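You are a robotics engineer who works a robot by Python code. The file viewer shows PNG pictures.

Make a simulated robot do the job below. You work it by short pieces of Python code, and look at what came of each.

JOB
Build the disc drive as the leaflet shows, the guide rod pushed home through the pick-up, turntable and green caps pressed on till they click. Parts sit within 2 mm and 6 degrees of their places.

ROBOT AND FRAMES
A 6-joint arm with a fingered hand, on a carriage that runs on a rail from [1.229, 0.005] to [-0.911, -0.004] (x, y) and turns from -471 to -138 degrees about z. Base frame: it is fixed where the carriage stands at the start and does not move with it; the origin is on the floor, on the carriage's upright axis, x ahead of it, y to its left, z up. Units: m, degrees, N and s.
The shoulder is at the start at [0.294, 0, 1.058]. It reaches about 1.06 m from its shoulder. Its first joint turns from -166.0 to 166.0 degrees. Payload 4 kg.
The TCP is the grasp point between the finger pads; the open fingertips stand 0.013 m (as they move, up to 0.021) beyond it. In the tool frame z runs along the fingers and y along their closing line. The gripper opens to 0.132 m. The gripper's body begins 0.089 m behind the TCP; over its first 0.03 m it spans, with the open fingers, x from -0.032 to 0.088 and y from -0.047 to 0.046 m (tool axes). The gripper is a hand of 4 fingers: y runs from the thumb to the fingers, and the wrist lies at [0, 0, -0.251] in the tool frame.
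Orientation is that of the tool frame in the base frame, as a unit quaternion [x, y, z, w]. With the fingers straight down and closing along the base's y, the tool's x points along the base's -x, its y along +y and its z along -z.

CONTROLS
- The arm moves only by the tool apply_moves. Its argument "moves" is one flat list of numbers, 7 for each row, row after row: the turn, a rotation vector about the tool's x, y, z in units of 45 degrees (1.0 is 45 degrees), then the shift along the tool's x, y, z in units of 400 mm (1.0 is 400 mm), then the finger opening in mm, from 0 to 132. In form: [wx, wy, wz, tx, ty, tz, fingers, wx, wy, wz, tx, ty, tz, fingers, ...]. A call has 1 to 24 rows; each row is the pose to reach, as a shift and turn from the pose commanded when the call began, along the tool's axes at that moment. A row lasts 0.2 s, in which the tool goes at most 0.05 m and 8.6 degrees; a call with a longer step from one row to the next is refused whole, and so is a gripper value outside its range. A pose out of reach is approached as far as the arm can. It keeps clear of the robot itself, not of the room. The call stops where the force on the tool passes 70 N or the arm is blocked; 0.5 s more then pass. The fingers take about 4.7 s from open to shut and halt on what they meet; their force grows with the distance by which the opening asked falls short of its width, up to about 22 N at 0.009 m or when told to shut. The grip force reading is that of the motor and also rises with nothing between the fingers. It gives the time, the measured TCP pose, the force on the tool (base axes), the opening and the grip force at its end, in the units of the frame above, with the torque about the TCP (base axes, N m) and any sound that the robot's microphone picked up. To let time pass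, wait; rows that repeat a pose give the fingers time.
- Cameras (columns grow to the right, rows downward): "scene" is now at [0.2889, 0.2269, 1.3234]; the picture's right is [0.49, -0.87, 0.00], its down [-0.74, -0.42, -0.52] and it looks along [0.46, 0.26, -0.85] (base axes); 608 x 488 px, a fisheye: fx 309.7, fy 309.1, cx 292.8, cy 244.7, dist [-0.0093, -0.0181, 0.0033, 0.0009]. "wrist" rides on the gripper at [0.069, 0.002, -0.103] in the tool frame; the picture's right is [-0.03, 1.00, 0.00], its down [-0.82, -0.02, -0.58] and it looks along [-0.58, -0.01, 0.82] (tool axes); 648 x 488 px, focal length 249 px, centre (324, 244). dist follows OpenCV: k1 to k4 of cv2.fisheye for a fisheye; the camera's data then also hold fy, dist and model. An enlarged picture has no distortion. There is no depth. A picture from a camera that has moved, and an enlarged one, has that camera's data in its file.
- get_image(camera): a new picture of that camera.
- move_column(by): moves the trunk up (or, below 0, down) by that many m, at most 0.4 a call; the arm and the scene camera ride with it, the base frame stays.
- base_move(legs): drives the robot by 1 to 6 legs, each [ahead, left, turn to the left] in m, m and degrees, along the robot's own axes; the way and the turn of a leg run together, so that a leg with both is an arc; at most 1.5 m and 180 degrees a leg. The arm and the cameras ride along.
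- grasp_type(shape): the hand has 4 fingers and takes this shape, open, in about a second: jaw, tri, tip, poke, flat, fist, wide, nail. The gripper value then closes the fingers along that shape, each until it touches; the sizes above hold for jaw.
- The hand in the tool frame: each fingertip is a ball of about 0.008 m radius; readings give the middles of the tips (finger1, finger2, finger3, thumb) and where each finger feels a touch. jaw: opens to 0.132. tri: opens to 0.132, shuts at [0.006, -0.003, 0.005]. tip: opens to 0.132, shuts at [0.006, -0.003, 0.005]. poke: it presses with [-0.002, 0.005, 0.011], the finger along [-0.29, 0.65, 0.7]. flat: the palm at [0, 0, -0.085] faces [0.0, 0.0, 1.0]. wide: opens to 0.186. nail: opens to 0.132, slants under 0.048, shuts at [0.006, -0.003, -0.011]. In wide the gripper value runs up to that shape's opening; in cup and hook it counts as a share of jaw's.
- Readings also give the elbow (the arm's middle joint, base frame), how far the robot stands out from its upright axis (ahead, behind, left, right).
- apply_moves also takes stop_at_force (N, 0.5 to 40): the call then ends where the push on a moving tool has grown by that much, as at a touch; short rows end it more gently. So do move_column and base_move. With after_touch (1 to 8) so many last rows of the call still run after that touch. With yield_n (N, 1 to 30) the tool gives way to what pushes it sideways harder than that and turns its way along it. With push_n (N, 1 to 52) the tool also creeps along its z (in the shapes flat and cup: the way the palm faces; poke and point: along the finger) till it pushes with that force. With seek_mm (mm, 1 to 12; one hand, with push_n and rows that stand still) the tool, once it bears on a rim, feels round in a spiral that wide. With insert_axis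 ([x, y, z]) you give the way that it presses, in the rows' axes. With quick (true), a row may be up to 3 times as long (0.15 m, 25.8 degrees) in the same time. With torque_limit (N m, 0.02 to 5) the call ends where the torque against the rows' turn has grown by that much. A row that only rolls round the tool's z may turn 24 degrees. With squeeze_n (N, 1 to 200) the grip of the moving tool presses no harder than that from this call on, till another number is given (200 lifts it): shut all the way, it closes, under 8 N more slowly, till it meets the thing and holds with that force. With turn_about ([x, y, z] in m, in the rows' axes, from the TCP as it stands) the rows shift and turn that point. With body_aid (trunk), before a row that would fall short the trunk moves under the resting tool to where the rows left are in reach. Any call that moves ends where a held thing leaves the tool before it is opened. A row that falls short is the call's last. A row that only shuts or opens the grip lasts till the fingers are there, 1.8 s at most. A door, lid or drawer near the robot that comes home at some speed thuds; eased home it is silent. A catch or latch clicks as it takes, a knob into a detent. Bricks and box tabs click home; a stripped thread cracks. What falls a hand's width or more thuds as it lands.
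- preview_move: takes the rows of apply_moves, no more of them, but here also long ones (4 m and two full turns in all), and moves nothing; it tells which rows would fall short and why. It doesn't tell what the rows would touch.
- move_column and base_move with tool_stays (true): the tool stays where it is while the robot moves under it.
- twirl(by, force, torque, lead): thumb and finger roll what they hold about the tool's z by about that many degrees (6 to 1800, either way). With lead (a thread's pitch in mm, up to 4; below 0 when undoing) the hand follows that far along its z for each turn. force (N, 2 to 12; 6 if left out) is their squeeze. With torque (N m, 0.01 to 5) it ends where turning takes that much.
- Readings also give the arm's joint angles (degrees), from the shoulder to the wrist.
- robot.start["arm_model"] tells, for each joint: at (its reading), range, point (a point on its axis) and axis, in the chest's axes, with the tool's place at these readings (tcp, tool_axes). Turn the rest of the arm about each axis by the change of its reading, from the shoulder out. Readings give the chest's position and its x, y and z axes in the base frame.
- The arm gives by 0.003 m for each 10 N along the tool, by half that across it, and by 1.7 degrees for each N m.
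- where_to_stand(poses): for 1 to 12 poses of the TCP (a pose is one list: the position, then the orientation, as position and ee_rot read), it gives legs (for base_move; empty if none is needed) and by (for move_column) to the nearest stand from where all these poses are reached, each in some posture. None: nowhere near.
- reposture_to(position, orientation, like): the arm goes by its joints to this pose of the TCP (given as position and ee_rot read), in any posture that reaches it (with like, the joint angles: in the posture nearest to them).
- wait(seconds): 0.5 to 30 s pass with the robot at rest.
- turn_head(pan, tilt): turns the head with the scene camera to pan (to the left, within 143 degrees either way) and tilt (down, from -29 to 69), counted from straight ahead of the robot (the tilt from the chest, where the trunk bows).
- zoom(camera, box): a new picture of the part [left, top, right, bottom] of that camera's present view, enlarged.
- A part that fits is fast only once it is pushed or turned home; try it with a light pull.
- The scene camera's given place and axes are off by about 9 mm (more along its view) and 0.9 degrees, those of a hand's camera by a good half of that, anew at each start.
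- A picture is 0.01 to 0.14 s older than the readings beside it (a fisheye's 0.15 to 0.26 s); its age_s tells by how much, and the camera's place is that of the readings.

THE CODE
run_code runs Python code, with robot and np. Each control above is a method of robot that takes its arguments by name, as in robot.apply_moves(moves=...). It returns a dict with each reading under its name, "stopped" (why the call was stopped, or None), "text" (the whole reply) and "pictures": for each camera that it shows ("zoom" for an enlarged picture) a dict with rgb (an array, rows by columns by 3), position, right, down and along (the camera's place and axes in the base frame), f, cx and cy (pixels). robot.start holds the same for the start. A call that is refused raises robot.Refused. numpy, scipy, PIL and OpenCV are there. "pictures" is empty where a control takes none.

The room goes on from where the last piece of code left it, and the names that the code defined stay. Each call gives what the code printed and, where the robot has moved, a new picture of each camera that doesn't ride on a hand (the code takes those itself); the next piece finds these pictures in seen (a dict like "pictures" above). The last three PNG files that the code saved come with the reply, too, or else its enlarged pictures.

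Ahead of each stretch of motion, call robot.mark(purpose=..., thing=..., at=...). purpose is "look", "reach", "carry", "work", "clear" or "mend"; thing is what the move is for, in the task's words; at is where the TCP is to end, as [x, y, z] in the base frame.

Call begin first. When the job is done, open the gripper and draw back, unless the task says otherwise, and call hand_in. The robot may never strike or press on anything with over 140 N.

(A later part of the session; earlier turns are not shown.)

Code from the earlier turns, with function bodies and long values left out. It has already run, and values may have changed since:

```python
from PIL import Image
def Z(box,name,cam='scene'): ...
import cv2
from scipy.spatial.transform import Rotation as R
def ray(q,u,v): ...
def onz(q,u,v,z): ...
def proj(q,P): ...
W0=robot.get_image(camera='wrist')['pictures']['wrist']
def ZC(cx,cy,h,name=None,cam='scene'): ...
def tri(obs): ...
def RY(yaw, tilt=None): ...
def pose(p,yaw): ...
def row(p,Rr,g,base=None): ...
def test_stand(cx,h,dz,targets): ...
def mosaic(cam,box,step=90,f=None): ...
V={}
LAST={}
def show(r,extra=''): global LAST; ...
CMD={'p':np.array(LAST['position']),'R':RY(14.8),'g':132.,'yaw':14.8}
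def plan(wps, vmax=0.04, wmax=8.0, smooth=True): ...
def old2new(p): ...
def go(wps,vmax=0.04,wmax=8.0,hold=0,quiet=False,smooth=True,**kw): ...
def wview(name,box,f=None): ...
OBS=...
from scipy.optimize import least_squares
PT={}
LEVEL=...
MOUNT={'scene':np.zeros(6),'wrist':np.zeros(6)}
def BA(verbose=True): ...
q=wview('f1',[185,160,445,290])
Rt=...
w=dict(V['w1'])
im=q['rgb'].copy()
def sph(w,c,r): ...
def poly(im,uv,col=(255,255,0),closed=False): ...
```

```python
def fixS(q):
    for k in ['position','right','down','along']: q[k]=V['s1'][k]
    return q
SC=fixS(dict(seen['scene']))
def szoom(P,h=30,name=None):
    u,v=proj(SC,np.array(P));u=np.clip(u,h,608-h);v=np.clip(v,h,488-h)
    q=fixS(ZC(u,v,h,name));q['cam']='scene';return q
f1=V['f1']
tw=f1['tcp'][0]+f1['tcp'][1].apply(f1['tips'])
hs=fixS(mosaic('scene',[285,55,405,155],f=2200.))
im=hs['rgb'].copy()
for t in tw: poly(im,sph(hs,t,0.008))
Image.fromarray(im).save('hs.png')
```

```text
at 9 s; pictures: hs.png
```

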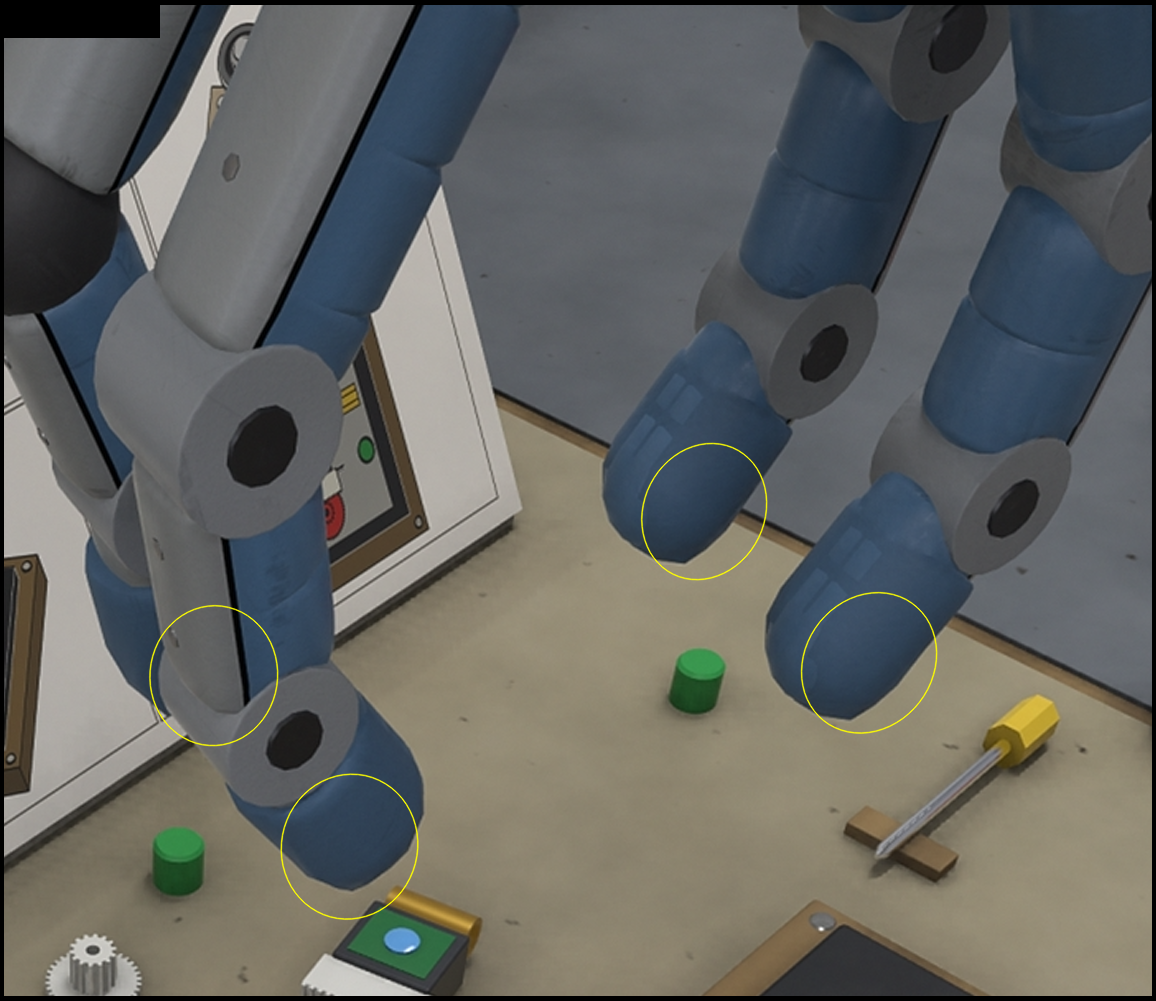

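```python
wf=dict(V['w1']);wf.update(cx=f1['cx'],cy=f1['cy'])
tp,Rt=f1['tcp']
offs=[]
for i,(a,b) in enumerate([((668,490),(1271,170)),((834,643),(1210,549)),((350,812),(400,562))]):
    P,e=tri([(hs,*a),(wf,*b)]);offs.append(Rt.inv().apply(P-tp)-f1['tips'][i]);print(i,P,e,offs[-1]*1000)
```

```text
0 [0.4247 0.451  1.0402] [1.7 1.7] [ 3.6508 -1.7483 -2.2278]
1 [0.4123 0.4166 1.04  ] [1.5 1.5] [ 2.97   -2.0068 -2.3877]
2 [0.3442 0.4402 1.0397] [0.6 0.6] [ 2.1993  0.3289 -3.2075]
at 9 s; pictures: none, as the robot has not moved
```

```python
o=[(V['w1'],(1285,1126),1,1,1),(wf,(1431,609),-1,1,1),(wf,(166,633),-1,-1,1),(wf,(92,216),1,-1,1),(hs,(825,354),1,1,-1),(hs,(1014,509),-1,1,-1),(hs,(295,741),-1,-1,-1)]
def res(x):
    h,Y=x[:2];out=[]
    for q,uv,sx,sy,sf in o:
        P=tp+(Rt*R.from_rotvec(x[5:8])).apply(np.array([0.018*sx+h*sf,Y*sy,0])+x[2:5]);out+=list(proj(q,P)-uv)
    return np.r_[out,x[5:8]/0.003]
s=least_squares(res,[0.009,0.045,0,0,-0.01,0,0,0],x_scale=0.001);print(s.x*1000,np.round(s.fun,1))
```

```text
[  5.4904  49.2876   2.6124   1.0843 -14.4599   5.4178 -25.2697  -3.0388] [ -8.5   9.8   2.8  -5.3  37.2  -1.6 -26.8  -6.5  10.8   6.7   3.5  -6.4  -9.6  -4.9   1.8  -8.4  -1. ]
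at 9 s; pictures: none, as the robot has not moved
```

```python
PIN=np.array([0.018,0,0.005])
def tcp_for(P,yaw,pin=None): return np.array(P,float)-RY(yaw).apply(PIN if pin is None else pin)
P=np.r_[PT['orange'][:2],0.8165]
robot.mark(purpose='reach',thing='orange damper',at=list(map(float,tcp_for(P,-165))))
r=go([(tcp_for(P+[0,0,0.11],-155),-155,36),(tcp_for(P+[0,0,0.028],-165),-165,32)],vmax=0.03,hold=1)
print(r['fingertips'])
q=wview('w2',[60,0,600,300],f=747.)
hs=szoom(P+[0,0,0.015],40)
im=hs['rgb'].copy()
for t in q['tcp'][0]+q['tcp'][1].apply(q['tips']): poly(im,sph(hs,t,0.008))
Image.fromarray(im).save('hs.png')
```

```text
t 11.1 p [0.3418 0.42   0.8492] yaw,ry,rx [-164.83   -0.05   -0.34] F [-1.0, -0.4, -0.1] T [0.02, 0.0, 0.02] open 0.0312 gf 0.1 stopped None
    | joints allow a turn about the tool's z of: [20.0, -310.0]
   cmd [0.3437 0.4186 0.8495] -165.0
[[0.0179, 0.0236, 0.0051], [-0.0182, 0.0235, 0.0048], [-0.0182, -0.0243, 0.0052], [0.0172, -0.0236, 0.0047]]
at 11 s; pictures: scene, w2.png, hs.png
```

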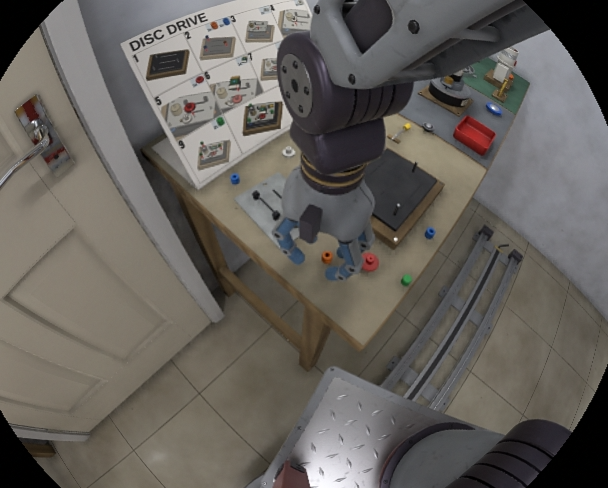

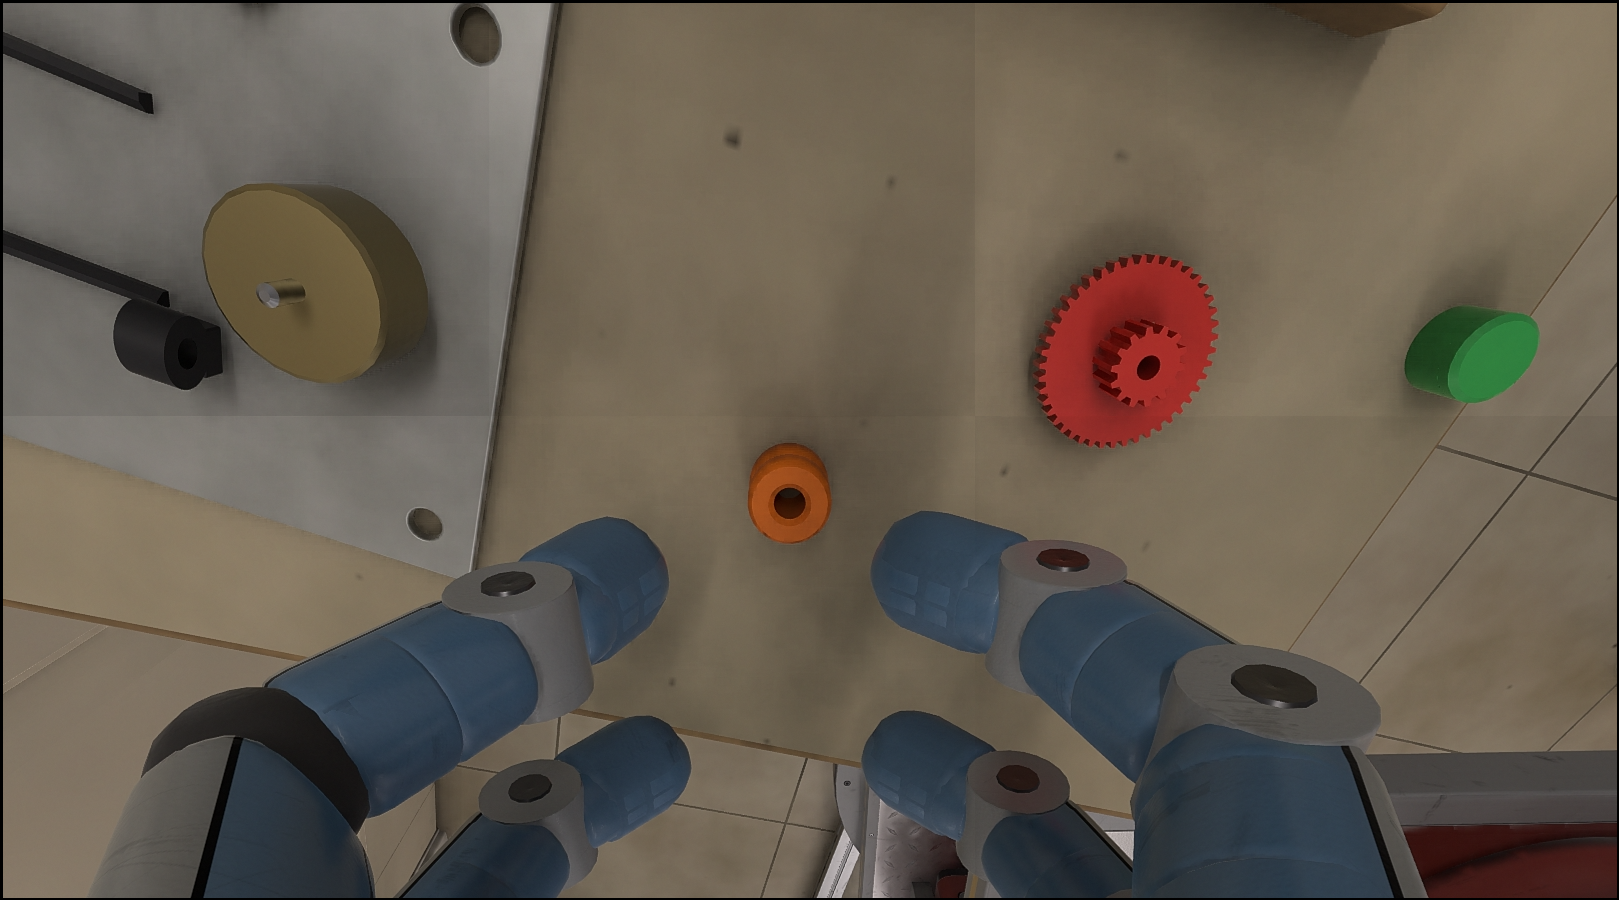

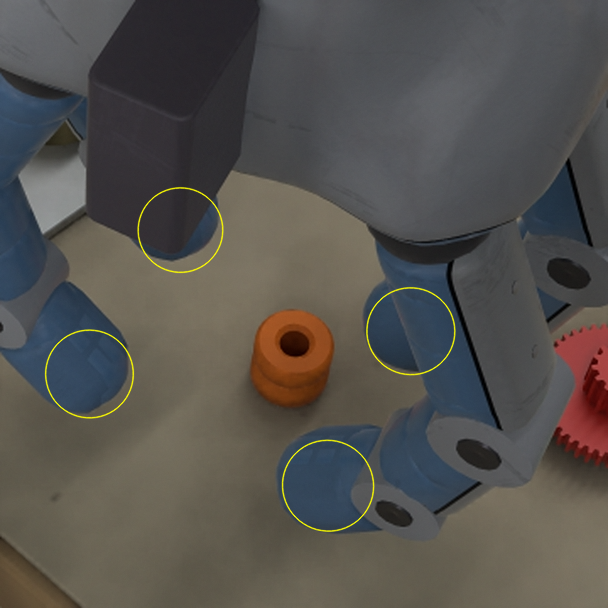

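```python
OBS['w2']=dict(orange=(789.5,505),red=(1148.5,367.5),g1=(1495,358),hA=(475,34),hB=(424,524),spindle=(265,295),k1=(732,139),k6=(1004,470.5),k5=(672,682))
BA()
def camtool(k):
    w=V[k];Rt=w['tcp'][1];Rc=R.from_matrix(np.array([w['right'],w['down'],w['along']]).T)
    print(k,'rep-vs-reading',Rt.inv().apply(w['p0']-w['tcp'][0])*1000,(Rt.inv()*w['R0']).as_rotvec(degrees=True),'fit-vs-reading',Rt.inv().apply(w['position']-w['tcp'][0])*1000)
for k in ['w0','w1','w2']: camtool(k)
for n in ['orange','k1','postA','postB','postC','s1','s2','s3']: print(n,np.round(PT[n]*1000,1))
print(np.linalg.norm(PT['s1']-PT['s2']),np.linalg.norm(PT['s3']-PT['s2']))
```

```text
s0 e [-0.14 -0.39  0.19] [ 0.04 -0.03 -0.01] rms 0.44 {'g1': [-0.1, 1.6]}
s1 e [ 0.23  0.51 -0.35] [-0.04  0.02 -0.02] rms 0.43 {}
w0 e [-0.21 -0.26  0.08] [ 0.08 -0.1   0.13] rms 0.49 {}
w1 e [ 0.79 -0.09 -0.45] [-0.1   0.    0.04] rms 0.55 {'g1': [0.5, -1.6], 'k5': [-0.6, 1.7]}
w2 e [-0.65  0.23  0.55] [ 0.07 -0.17 -0.13] rms 19.15 {'k5': [-81.1, -3.9]}
scene [ 3.21 -4.36 21.75] [-0.08  0.19  0.5 ]
wrist [ 1.39  4.01 -0.67] [-0.21  0.65  0.08]
sd wrist mount [1.31 2.55 3.3 ]
w0 rep-vs-reading [  69.1       2.7938 -103.1058] [-27.47   -28.035   88.3049] fit-vs-reading [  66.588     3.5477 -105.9336]
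w1 rep-vs-reading [  69.5093    2.1591 -104.0286] [-27.3831 -28.1663  88.0945] fit-vs-reading [  66.9565    4.1537 -106.3315]
w2 rep-vs-reading [  69.3213    1.8252 -103.6459] [-27.3031 -27.9567  88.1999] fit-vs-reading [  65.4935    2.96   -107.2579]
orange [362.1 422.3 819.5]
k1 [412.1 443.9 806.1]
postA [486.3 388.1 855.9]
postB [486.2 466.3 855.9]
postC [597.6 415.4 855.9]
s1 [453.2 362.  824.5]
s2 [453.1 492.1 824.5]
s3 [623.4 492.5 824.5]
0.13008015096815848 0.17034099298358757
at 11 s; pictures: none, as the robot has not moved
```

```python
del OBS['w2']['k5']
def bluemask(im):
    a=cv2.GaussianBlur(im,(0,0),0.8).astype(float);return (a[...,2]-a[...,0])
w2=V['w2']
up=cv2.resize(W0['rgb'],None,fx=4,fy=4,interpolation=cv2.INTER_CUBIC)
Image.fromarray(np.hstack([up[640:1120,480:880],up[640:1120,1680:2080]])).save('t.png')
print(w2['cx'],w2['cy'])
```

```text
791.893990095034 731.9020211484407
at 11 s; pictures: t.png
```

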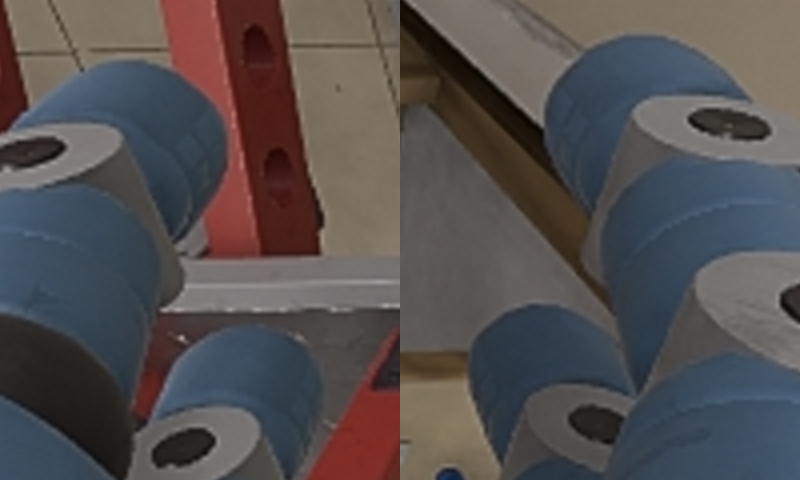

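```python
BA(False)
Rct=R.concatenate([V[k]['tcp'][1].inv()*V[k]['R0'] for k in ['w0','w1','w2']]).mean()
pct=np.mean([V[k]['tcp'][1].inv().apply(V[k]['p0']-V[k]['tcp'][0]) for k in ['w0','w1','w2']],0)
Rfit=Rct*R.from_rotvec(MOUNT['wrist'][3:])
data=[(249,324,244,0.074,[((544+1280)/4-.4,(34+640)/4-.4),((468+1280)/4-.4,(303+640)/4-.4),((322+480)/4-.4,(324+640)/4-.4),((228+480)/4-.4,(59+640)/4-.4)]),
(1494,f1['cx'],f1['cy'],0.0372,[(1161,58),(1117,459),(490,475),(413,78)]),
(747,w2['cx'],w2['cy'],0.0236,[(871,511),(862.5,711),(690.5,716),(668,517)])]
def res(x):
    M=(Rfit*R.from_rotvec(x[5:8])).as_matrix();out=[]
    for f,cx,cy,Y,ob in data:
        q=dict(position=x[:3],right=M[:,0],down=M[:,1],along=M[:,2],f=f,cx=cx,cy=cy)
        for (sx,sy),(u,v) in zip([(1,1),(-1,1),(-1,-1),(1,-1)],ob):
            c=np.array([0.018*sx,Y*sy,0.005]);a=sph(q,c,x[3]);b=sph(q,c,x[4])
            out+=[((a[:,0].min() if sy>0 else a[:,0].max())-u)/f*125,(b[:,1].min()-v)/f*125]
    return np.r_[out,x[5:8]/0.01]
s=least_squares(res,[0.069,0.002,-0.103,0.008,0.008,0,0,0],x_scale=0.001);print(s.x*1000,np.round(s.fun,1))
```

```text
scene [ 3.24 -4.6  21.82] [-0.12  0.19  0.51]
wrist [ 1.55  3.9  -0.65] [-0.23  0.63  0.05]
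sd wrist mount [1.3  2.55 3.29]
[ 84.2471   3.665  -90.5054   7.8635  31.0999  -0.6167   2.3646  -0.9425] [ 0.1 -0.1  0.3 -0.1  0.  -0.1  0.4  0.1  0.1  0.   0.1  0.1 -0.5  0.1  0.1  0.1 -0.3 -0.1 -0.3 -0.  -0.1 -0.   0.  -0.  -0.1  0.2 -0.1]
at 11 s; pictures: none, as the robot has not moved
```

```python
s=least_squares(lambda x:np.r_[res(x)/0.25,(x[4]-0.0087)/0.0003],[0.069,0.002,-0.103,0.008,0.008,0,0,0],x_scale=0.001);print(s.x*1000,np.round(s.fun*0.25,1))
mprior=Rct.inv().apply(s.x[:3]-pct);print(mprior*1000)
src='''
def BA(verbose=True):
    vs=list(OBS)
    for v in vs:
        q=V[v];q.setdefault('p0',np.array(q['position']));q.setdefault('R0',R.from_matrix(np.array([q['right'],q['down'],q['along']]).T))
    names=sorted({n for v in vs for n in OBS[v] if sum(n in OBS[w] for w in vs)>=2})
    for n in names:
        if n not in PT: PT[n]=tri([(V[v],*OBS[v][n]) for v in vs if n in OBS[v]])[0]
    ix={n:i for i,n in enumerate(names)}
    x0=np.r_[MOUNT['scene'],MOUNT['wrist'],np.concatenate([V[v].get('e',np.zeros(6)) for v in vs]),np.concatenate([PT[n] for n in names])]
    def campose(x,i):
        q=V[vs[i]];m=x[:6] if q['cam']=='scene' else x[6:12];e=x[12+6*i:18+6*i]
        Re=R.from_rotvec(e[3:]);piv=q['tcp'][0] if 'tcp' in q else q['p0']
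        return piv+Re.apply(q['p0']+q['R0'].apply(m[:3])-piv)+e[:3],Re*q['R0']*R.from_rotvec(m[3:])
    def res(x,det=False):
        P=x[12+6*len(vs):].reshape(-1,3);o=[x[:3]/[0.007,0.007,0.02],x[3:6]/0.012,(x[6:9]-mprior)/0.0006,x[9:12]/0.007];D={}
        for i,v in enumerate(vs):
            q=V[v];p,Rc=campose(x,i);e=x[12+6*i:18+6*i]
            o+=[e[:3]/0.001,e[3:]/0.003]
            ns=[n for n in OBS[v] if n in ix]
            c=Rc.inv().apply(P[[ix[n] for n in ns]]-p)
            d=c[:,:2]/c[:,2:]*q['f']+[q['cx'],q['cy']]-np.array([OBS[v][n] for n in ns])
            o.append(d.ravel()/0.8);D[v]=dict(zip(ns,d))
        for g in LEVEL:
            z=P[[ix[n] for n in g if n in ix],2]
            if len(z)>1:o.append((z-z.mean())/0.0001)
        return D if det else np.concatenate(o)
    s=least_squares(res,x0,x_scale=0.001,loss='soft_l1',f_scale=2.);x=s.x
    MOUNT['scene'],MOUNT['wrist']=x[:6],x[6:12]
    for n in names: PT[n]=x[12+6*len(vs):].reshape(-1,3)[ix[n]]
    D=res(x,True)
    for i,v in enumerate(vs):
        p,Rc=campose(x,i);M=Rc.as_matrix();V[v].update(position=p,right=M[:,0],down=M[:,1],along=M[:,2],e=x[12+6*i:18+6*i])
        if verbose: print(v,'e',np.round(V[v]['e'][:3]*1000,2),np.round(np.degrees(V[v]['e'][3:]),2),'rms',np.round(np.sqrt(np.mean(np.square(list(D[v].values())))),2),{n:np.round(d,1).tolist() for n,d in D[v].items() if np.abs(d).max()>1.7})
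    for c in MOUNT: print(c,np.round(MOUNT[c][:3]*1000,2),np.round(np.degrees(MOUNT[c][3:]),2))
    fixS(SC)
'''
exec(src)
BA()
for k in ['w0','w1','w2']: camtool(k)
for n in ['orange','k1','postA','postB','postC','s1','s2','s3']: print(n,np.round(PT[n]*1000,1))
print(np.linalg.norm(PT['s1']-PT['s2']),np.linalg.norm(PT['s3']-PT['s2']))
def toolpose(q):
    # true tool pose from the fitted camera pose
    Rc=R.from_matrix(np.array([q['right'],q['down'],q['along']]).T);m=MOUNT['wrist']
    Rt=Rc*(Rct*R.from_rotvec(m[3:])).inv();return q['position']-Rt.apply(pct+Rct.apply(m[:3])),Rt
def ypr(Rt): return np.round((Rt*R.from_quat([0,1,0,0]).inv()).as_euler('zyx',degrees=True),2)
tp,Rt=toolpose(V['w2']);print(tp,ypr(Rt),CMD['p'],LAST['position'])
fixS(hs);im=hs['rgb'].copy();im2=w2['rgb'].copy()
for t in tp+Rt.apply(w2['tips']): poly(im,sph(hs,t,0.008));poly(im2,sph(w2,t,0.008))
Image.fromarray(im).save('hs.png');Image.fromarray(im2[400:880,480:1100]).save('t.png')
```

```text
[  64.7651    3.2058 -102.6649    8.2632    8.7877    2.0513    2.1635   -0.6696] [ 0.4  0.2  0.5 -0.4 -0.2 -0.3  0.   0.3  0.   0.3  0.1 -0.2 -0.4 -0.2  0.2  0.3 -0.5  0.1 -0.5 -0.3  0.1 -0.3  0.3  0.2  0.2  0.2 -0.1  0.1]
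[1.0549 3.1543 3.3695]
s0 e [-0.29 -0.25  0.  ] [ 0.04 -0.02 -0.  ] rms 0.43 {}
s1 e [ 0.31  0.32 -0.02] [-0.04  0.02 -0.03] rms 0.44 {}
w0 e [-0.45 -0.19 -0.19] [ 0.1  -0.09  0.11] rms 0.48 {}
w1 e [ 0.58  0.24 -0.79] [-0.07 -0.02  0.03] rms 0.49 {}
w2 e [-0.15 -0.12  1.07] [ 0.1  -0.06 -0.09] rms 0.28 {}
scene [ 3.13 -2.45 25.74] [-0.13  0.15  0.48]
wrist [1.17 2.95 3.22] [-0.18  0.65  0.02]
w0 rep-vs-reading [  69.1       2.7938 -103.1058] [-27.47   -28.035   88.3049] fit-vs-reading [  65.4173    3.3685 -101.9021]
w1 rep-vs-reading [  69.5093    2.1591 -104.0286] [-27.3831 -28.1663  88.0945] fit-vs-reading [  65.7528    3.5825 -102.252 ]
w2 rep-vs-reading [  69.3213    1.8252 -103.6459] [-27.3031 -27.9567  88.1999] fit-vs-reading [  64.7025    3.2393 -103.8694]
orange [361.3 422.  816.6]
k1 [411.2 443.6 803.1]
postA [485.2 388.1 852.8]
postB [485.  465.9 852.8]
postC [596.  415.3 852.8]
s1 [452.2 362.1 821.5]
s2 [452.  491.6 821.5]
s3 [621.6 492.1 821.5]
0.12958655144478717 0.1695887883857646
[0.3418 0.4203 0.8502] [-164.9    -0.21   -0.21] [0.3437 0.4186 0.8495] [0.3418, 0.42, 0.8492]
at 11 s; pictures: hs.png, t.png
```

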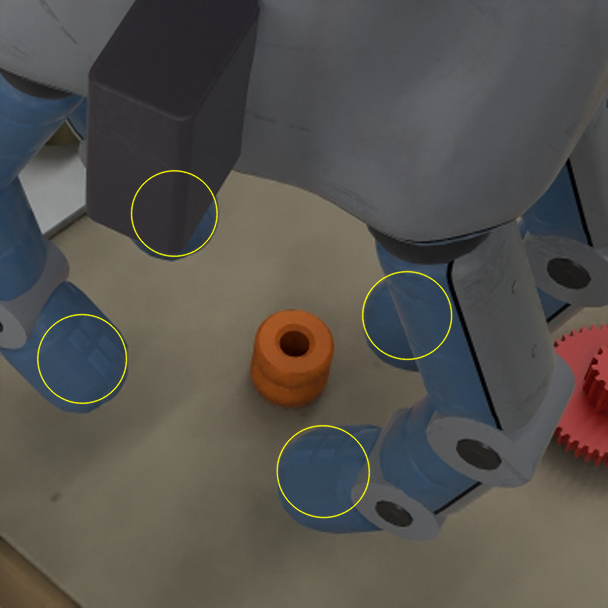

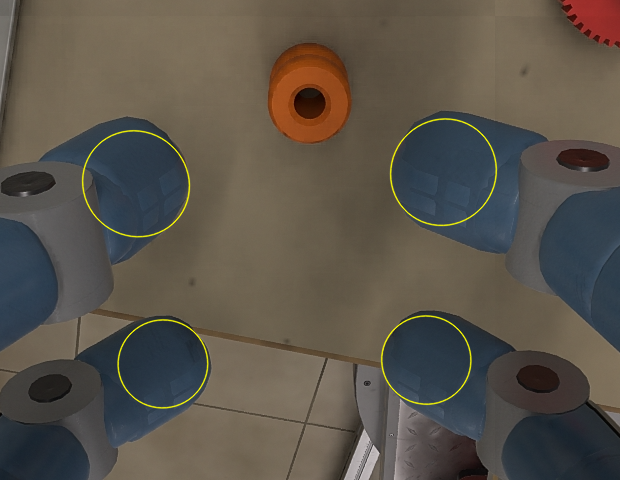

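```python
ZT=PT['k1'][2]
tp,Rt=toolpose(V['w2'])
d=np.r_[PT['orange'][:2],ZT+0.0110]-(tp+Rt.apply(PIN));print(d*1000)
tgt=CMD['p']+d
r=go([(tgt+[0,0,0.008],-165,24)],vmax=0.012)
r=go([(tgt,-165,20)],vmax=0.003,stop_at_force=4)
if not r['stopped']:
    r=go([(tgt,-165,4)],hold=1,squeeze_n=10)
print(r['text'])
q=wview('w3',[60,0,600,300],f=747.)
hs=szoom(PT['orange'],30,'hs')
```

```text
[  2.1939  -2.9872 -31.1011]
 t 12.0 p [0.3439 0.4173 0.8271] yaw,ry,rx [-164.83   -0.05   -0.34] F [-0.1, 0.9, 0.4] T [0.0, -0.02, 0.01] open 0.0215 gf 0.0 stopped None
    | joints allow a turn about the tool's z of: [20.0, -310.0]
   cmd [0.3459 0.4156 0.8264] -165.0
 t 13.2 p [0.3448 0.4165 0.8183] yaw,ry,rx [-164.83   -0.05   -0.34] F [0.6, 0.4, -0.4] T [0.0, 0.02, 0.0] open 0.0197 gf 0.0 stopped None
    | joints allow a turn about the tool's z of: [20.0, -310.0]
   cmd [0.3459 0.4156 0.8184] -165.0
 t 14.6 p [0.3442 0.4176 0.8181] yaw,ry,rx [-164.83   -0.05   -0.34] F [-0.6, 0.4, -0.1] T [0.01, -0.02, 0.01] open 0.0101 gf 10.6 stopped None
    | mean force: [0.19, -0.09, 0.14]
    | touch: [[0.0181, 0.0068, 0.0047], -, -, [0.0195, -0.0069, 0.0051]]
    | joints allow a turn about the tool's z of: [20.0, -310.0]
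   cmd [0.3459 0.4156 0.8184] -165.0
time_s: 14.6
position: [0.3442, 0.4176, 0.8181]
ee_rot: [0.991, 0.132, 0.0, 0.003]
force: [-0.6, 0.4, -0.1]
mean force: [0.19, -0.09, 0.14]
wrist_torque: [0.01, -0.02, 0.01]
opening: 0.0101
gripper_force: 10.6
shape: tri
fingertips: [[0.0179, 0.0128, 0.0047], [-0.0178, 0.0059, 0.0021], [-0.0174, -0.0051, 0.0026], [0.0181, -0.0113, 0.0055]]
touch: [[0.0181, 0.0068, 0.0047], -, -, [0.0195, -0.0069, 0.0051]]
joint angles: [-54.7, 11.8, 0.0, 135.9, -0.3, 32.5, 144.6]
elbow: [0.2636, 0.1995, 1.3659]
joints allow a turn about the tool's z of: [20.0, -310.0]
trunk travel left (down, up): [-0.273, 0.355]
robot x, y, heading: [-0.0858, -0.0025, 14.9]
stands out: [1.53, 1.052, 0.392, 0.516]
chest position: [0.2194, 0.0807, 0.9591]
chest axes: [[0.9667, 0.2558, 0.0], [-0.2558, 0.9667, 0.0], [0.0, 0.0, 1.0]]
head pan, tilt: [29.4, 58.5]
at 15 s; pictures: scene, w3.png, hs.png
```

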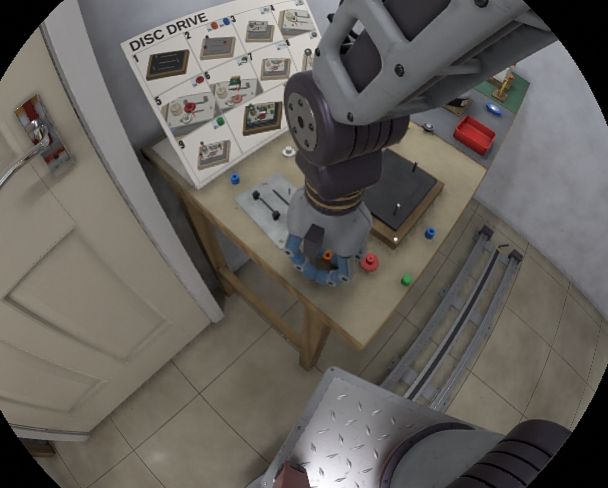

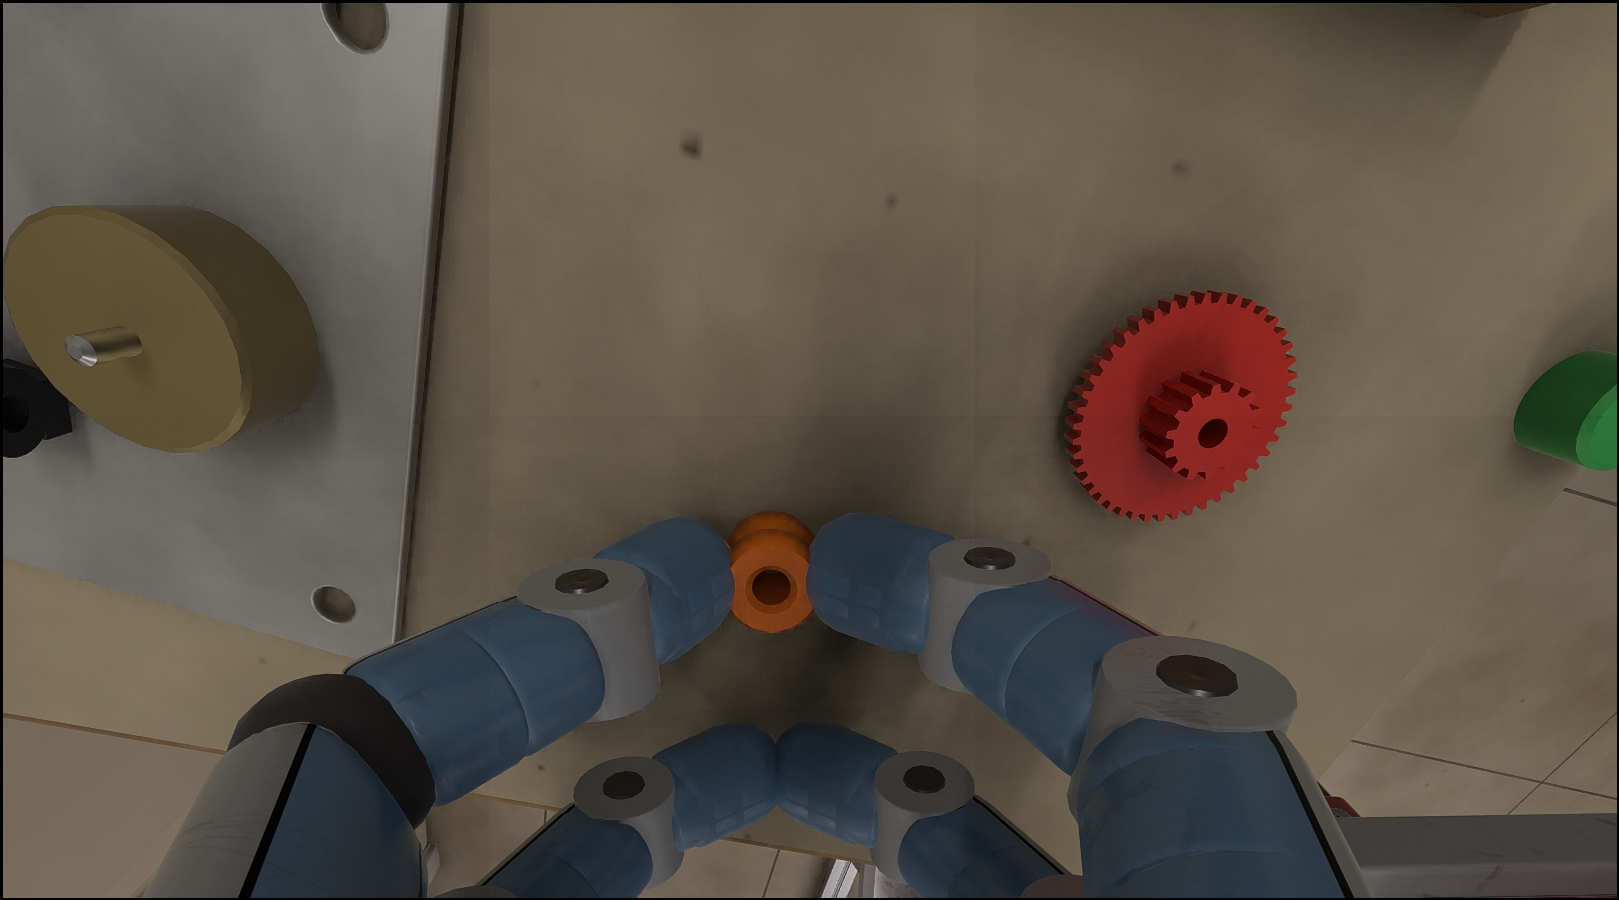

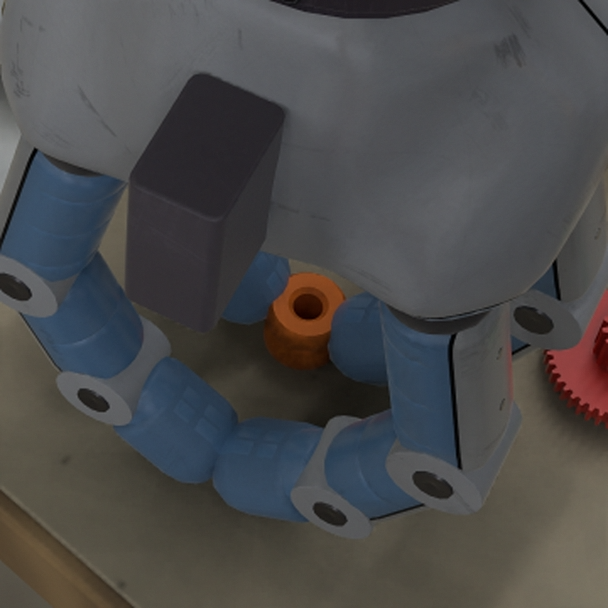

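```python
def prior_pose(q):
    q.setdefault('p0',np.array(q['position']));q.setdefault('R0',R.from_matrix(np.array([q['right'],q['down'],q['along']]).T))
    m=MOUNT['wrist'];return q['p0']+q['R0'].apply(m[:3]),q['R0']*R.from_rotvec(m[3:])
def setpose(q,p,Rc):
    M=Rc.as_matrix();q.update(position=p,right=M[:,0],down=M[:,1],along=M[:,2]);return q
def locate(q,obs,sig=0.8):
    p,Rc=prior_pose(q);piv=q['tcp'][0];ns=list(obs)
    def res(e):
        Re=R.from_rotvec(e[3:]);setpose(q,piv+Re.apply(p-piv)+e[:3],Re*Rc)
        return np.r_[((proj(q,np.array([PT[n] for n in ns]))-np.array([obs[n] for n in ns]))/sig).ravel(),e[:3]/0.001,e[3:]/0.003]
    s=least_squares(res,np.zeros(6),x_scale=0.001,loss='soft_l1',f_scale=2.);f=res(s.x)
    print('e',np.round(s.x[:3]*1000,2),np.round(np.degrees(s.x[3:]),2),{n:np.round(d*sig,1).tolist() for n,d in zip(ns,f[:-6].reshape(-1,2))})
    tp,Rt=toolpose(q);print('tool',np.round(tp*1000,2),ypr(Rt),'minus cmd',np.round((tp-q['cmd'][0])*1000,2),'minus reading',np.round((tp-q['tcp'][0])*1000,2))
    return tp,Rt
ob=dict(red=(1213,433),hB=(334,604),spindle=(78,350),k1=(692,147))
tp,Rt=locate(V['w3'],ob)
P,e=tri([(V['w3'],771,589.5),(hs,308.5,305.5)]);print(P*1000,e,PT['orange']*1000)
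P2=onz(V['w3'],771,589.5,PT['orange'][2]);print(P2*1000)
HELD=Rt.inv().apply(P2-tp);print('in tool',HELD*1000)
def circ(c,r,n=(0,0,1),k=48):
    n=np.array(n,float);n/=np.linalg.norm(n);a=np.cross(n,[0.31,0.52,0.1]);a/=np.linalg.norm(a);b=np.cross(n,a);t=np.linspace(0,2*np.pi,k+1)[:,None]
    return np.array(c)+r*(a*np.cos(t)+b*np.sin(t))
w2=V['w2']
for nm,a,b,z in [('outer',(748.5,502),(830.5,502),-0.001),('bore',(774,503),(805.5,503),-0.001),('chamfer',(768,505),(811,505),0)]:
    print(nm,np.linalg.norm(onz(w2,*a,PT['orange'][2]+z)-onz(w2,*b,PT['orange'][2]+z))*1000)
print('post',np.linalg.norm(onz(V['w1'],1038,459,PT['postB'][2]-0.001)-onz(V['w1'],1068,459,PT['postB'][2]-0.001))*1000)
```

```text
e [0.48 0.48 0.8 ] [ 0.04 -0.05  0.02] {'red': [0.0, 0.1], 'hB': [-0.3, -0.0], 'spindle': [0.1, 0.2], 'k1': [-0.0, -0.2]}
tool [345.09 417.43 818.82] [-164.77   -0.21   -0.32] minus cmd [-0.84  1.85  0.42] minus reading [ 0.89 -0.17  0.72]
[361.3935 421.3725 816.2607] [0.2 0.2] [361.3463 422.0053 816.6009]
[361.4654 421.5793 816.6009]
in tool [16.8811  0.2867  2.2521]
outer 15.180291679949416
bore 5.836048043963201
chamfer 7.920970878378727
post 4.9062568573910585
at 15 s; pictures: none, as the robot has not moved
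```

```python
def cmd_for(Pw,held,tp,Rt,cmdp,dyaw=0):
    # command position that brings tool-frame point 'held' to world point Pw
    Rn=R.from_euler('z',dyaw,degrees=True)*Rt
    return np.array(Pw)-Rn.apply(held)-(tp-cmdp)
HD=0.0135
c0=CMD['p'].copy()
tgt=cmd_for(PT['postC']+[0,0,HD+0.005],HELD,tp,Rt,c0)
robot.mark(purpose='carry',thing='orange damper',at=list(map(float,tgt-[0,0,0.031])))
r=go([(c0+[0.002,0,0.025],-165,4),(c0+[0.05,0,0.07],-165,4),(tgt+[-0.025,0,0.018],-165,4),(tgt,-165,4)],vmax=0.025,hold=1)
q=wview('w4',[60,0,600,300],f=747.)
hs=szoom(PT['postC'],25,'hs')
print(r['fingertips'],r.get('touch'))
```

```text
t 17.5 p [0.5801 0.4105 0.873 ] yaw,ry,rx [-164.83   -0.02   -0.11] F [-1.3, 0.5, -0.3] T [0.03, 0.01, 0.01] open 0.0098 gf 10.0 stopped None
    | touch: [[0.0171, 0.0071, 0.0052], -, -, [0.0191, -0.0074, 0.005]]
    | joints allow a turn about the tool's z of: [50.0, -290.0]
   cmd [0.5804 0.4093 0.8731] -165.0
[[0.0179, 0.0128, 0.0047], [-0.0178, 0.0059, 0.0021], [-0.0174, -0.0051, 0.0026], [0.0181, -0.0113, 0.0055]] [[0.0171, 0.0071, 0.0052], None, None, [0.0191, -0.0074, 0.005]]
at 18 s; pictures: scene, w4.png, hs.png
```

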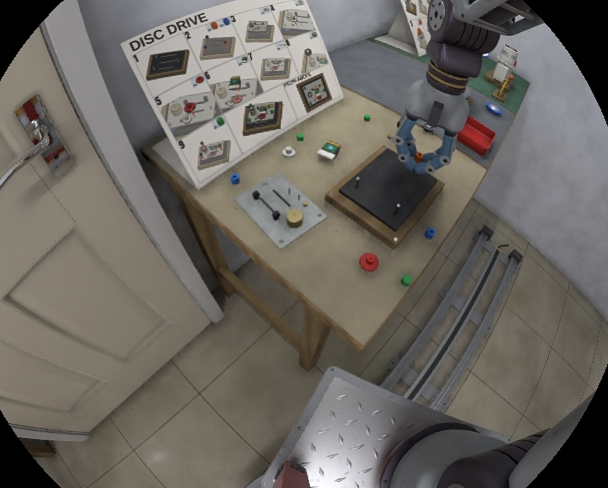

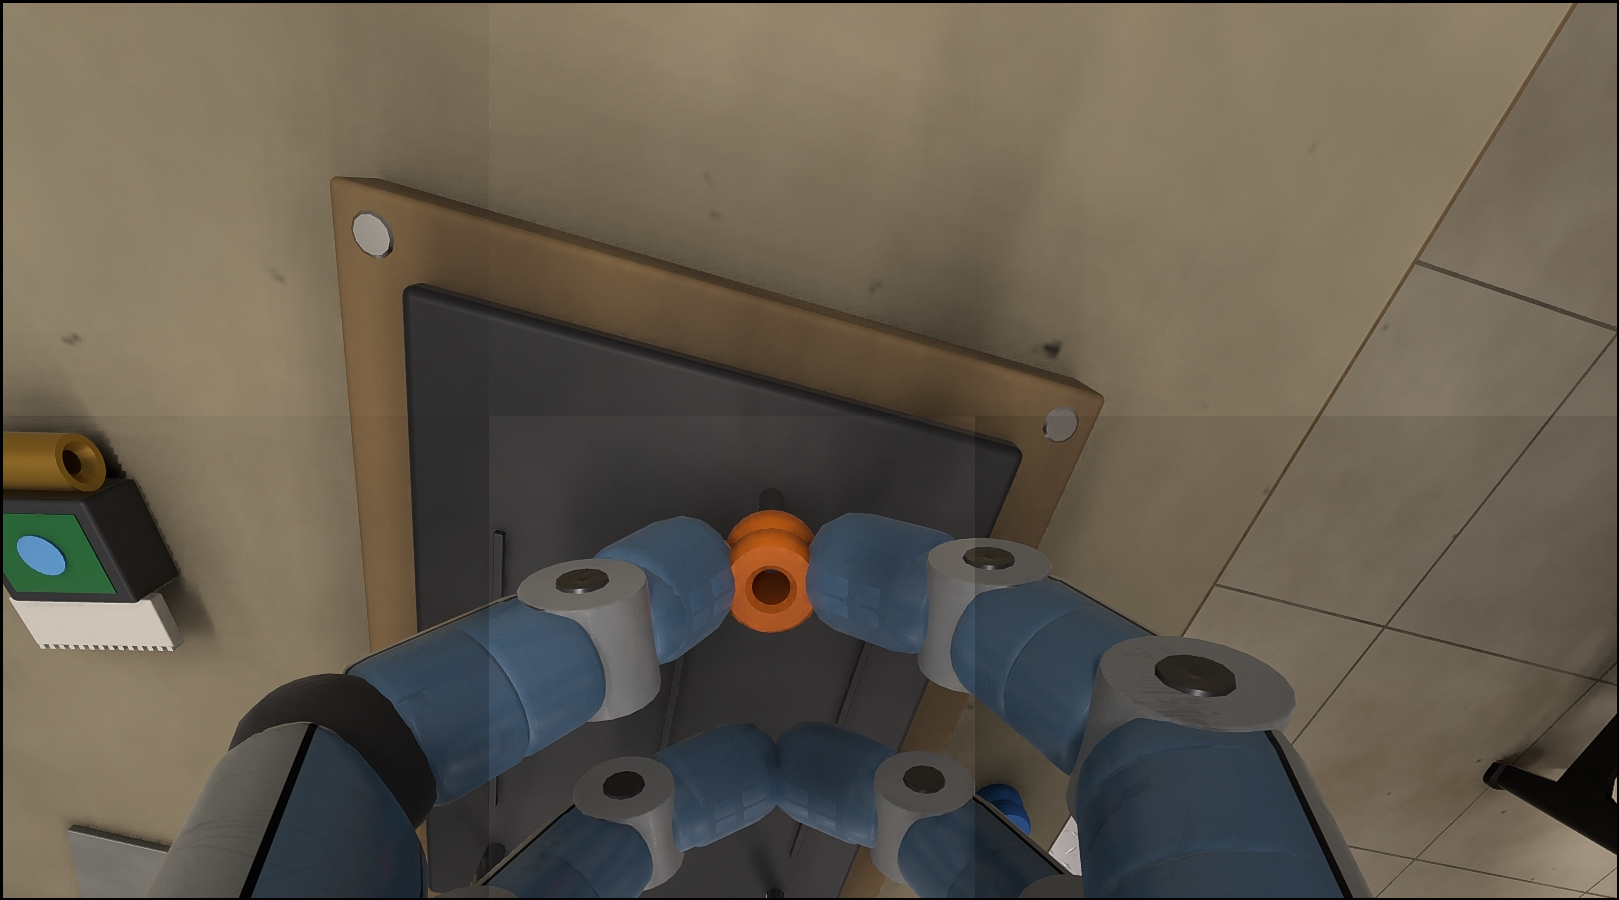

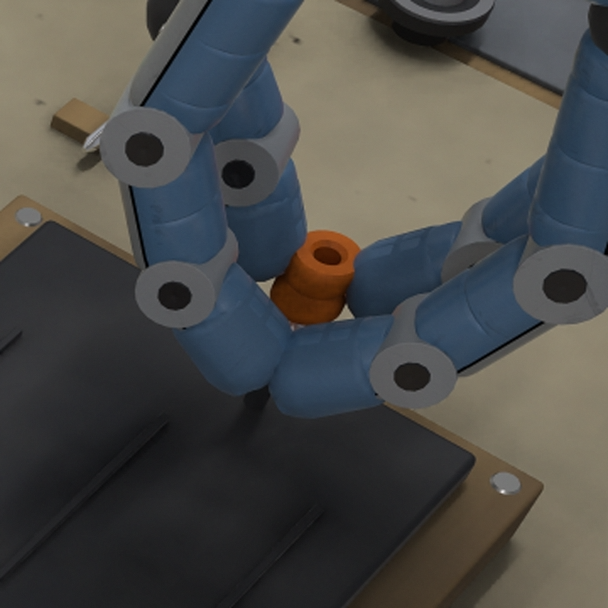

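```python
OBS['w3']=dict(red=(1213,433),hB=(334,604),spindle=(78,350),k1=(692,147))
OBS['w4']=dict(s3=(371.5,233.5),s4=(1061.5,424),lens=(41,555))
tp,Rt=locate(V['w4'],OBS['w4'])
print((tp+Rt.apply(HELD)-PT['postC'])*1000)
P,e=tri([(V['w4'],771,589),(hs,328,254)]);print((P-PT['postC'])*1000,e,Rt.inv().apply(P-tp)*1000)
print(proj(hs,PT['s3']),proj(hs,PT['s4']))
# base plate top from rib ends
print(tri([(V['w1'],1117,405),(V['s1'],1046,767),(V['s0'],976,819)]))
```

```text
e [ 0.11 -0.55  0.72] [ 0.01  0.   -0.02] {'s3': [0.0, -0.1], 's4': [0.1, 0.1], 'lens': [-0.0, 0.1]}
tool [579.79 410.8  873.89] [-164.86   -0.03   -0.05] minus cmd [-0.65  1.53  0.79] minus reading [-0.31  0.3   0.89]
[ 0.1866 -0.3391 18.8375]
[-0.0459 -0.4875 18.088 ] [0.1 0.1] [16.6177  0.3684  3.0015]
[ 29.2567 212.1884] [506.8268 478.4663]
(array([0.5021, 0.4669, 0.8302]), array([0.1, 0.1, 0.1]))
at 18 s; pictures: none, as the robot has not moved
```

```python
s=robot.get_image(camera='scene')['pictures']['scene'];print(s['position'],V['s1']['p0'],s['along'],V['s1']['R0'].as_matrix()[:,2])
c=CMD['p']+[-0.0001,0.0003,0]
ZB=0.8293
zend=c[2]-(0.0188+PT['postC'][2]-(ZB+HD))
print(zend)
r=go([(c-[0,0,0.003],-165,4),(np.r_[c[:2],zend+0.003],-165,4)],vmax=0.004,stop_at_force=5)
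if not r['stopped']:
    r=go([(np.r_[c[:2],zend-0.0015],-165,4)],vmax=0.001,stop_at_force=3)
```

```text
[0.156  0.2983 1.2243] [0.156  0.2983 1.2243] [ 0.3743  0.3644 -0.8527] [ 0.3743  0.3644 -0.8527]
0.8442979285265049
 t 19.3 p [0.5796 0.4097 0.8481] yaw,ry,rx [-164.83   -0.02   -0.11] F [0.3, 0.1, 0.2] T [0.0, 0.04, -0.01] open 0.0098 gf 10.3 stopped None
    | touch: [[0.0181, 0.0074, 0.0058], -, -, [0.0198, -0.0067, 0.0053]]
    | joints allow a turn about the tool's z of: [50.0, -290.0]
   cmd [0.5803 0.4096 0.8473] -165.0
 t 21.0 p [0.5796 0.41   0.8431] yaw,ry,rx [-164.83   -0.13   -0.1 ] F [0.3, -0.2, 2.3] T [0.01, -0.03, 0.04] open 0.0097 gf 10.0 stopped None
    | touch: [[0.0178, 0.0068, 0.005], -, -, [0.0192, -0.0074, 0.0051]]
    | joints allow a turn about the tool's z of: [50.0, -290.0]
   cmd [0.5803 0.4096 0.8428] -165.0
at 21 s; pictures: scene
```

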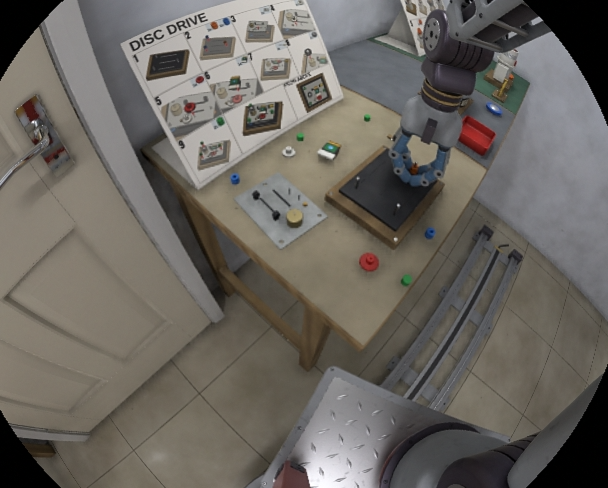

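```python
OFF=np.array([-0.0007,0.0017,0.0007])
def cmdp(P,yaw,pin=None): return tcp_for(P,yaw,pin)-OFF
c=CMD['p'].copy()
robot.mark(purpose='clear',thing='orange damper',at=list(map(float,c+[0,0,0.035])))
r=go([(c,-165,22)])
r=go([(c+[0,0,0.032],-165,26)],vmax=0.016)
P=np.r_[PT['blue1'][:2],ZT+0.011]
robot.mark(purpose='reach',thing='blue damper',at=list(map(float,tcp_for(P,-90))))
r=go([(cmdp(P+[0.015,0.012,0.06],-100),-100,26),(cmdp(P+[0,0,0.016],-90),-90,26)],vmax=0.025,hold=1)
q=wview('w5',[60,0,600,300],f=747.)
hs=szoom(PT['postC'],25,'hs');print(proj(hs,PT['s3']),proj(hs,PT['s4']),proj(hs,PT['postC']))
```

```text
t 22.5 p [0.5802 0.4113 0.8432] yaw,ry,rx [-164.83   -0.02   -0.11] F [0.4, -0.2, 0.0] T [-0.01, -0.02, -0.02] open 0.0222 gf 0.1 stopped None
    | mean force: [0.04, 0.11, 1.04]
    | joints allow a turn about the tool's z of: [50.0, -290.0]
   cmd [0.5803 0.4096 0.8428] -165.0
 t 23.3 p [0.5804 0.4103 0.8756] yaw,ry,rx [-164.83   -0.02   -0.11] F [-0.3, 0.2, 0.1] T [0.04, -0.01, -0.02] open 0.0259 gf 0.1 stopped None
    | joints allow a turn about the tool's z of: [50.0, -290.0]
   cmd [0.5803 0.4096 0.8748] -165.0
 t 26.2 p [0.5136 0.3071 0.8326] yaw,ry,rx [-90.16  -0.16   0.32] F [0.1, -0.3, 0.5] T [0.01, -0.05, 0.01] open 0.0259 gf 0.1 stopped None
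    | joints allow a turn about the tool's z of: [130.0, -210.0]
   cmd [0.514  0.3062 0.8344] -90.0
[ 29.2567 212.1884] [506.8268 478.4663] [294.1425 317.9082]
at 26 s; pictures: scene, w5.png, hs.png
```

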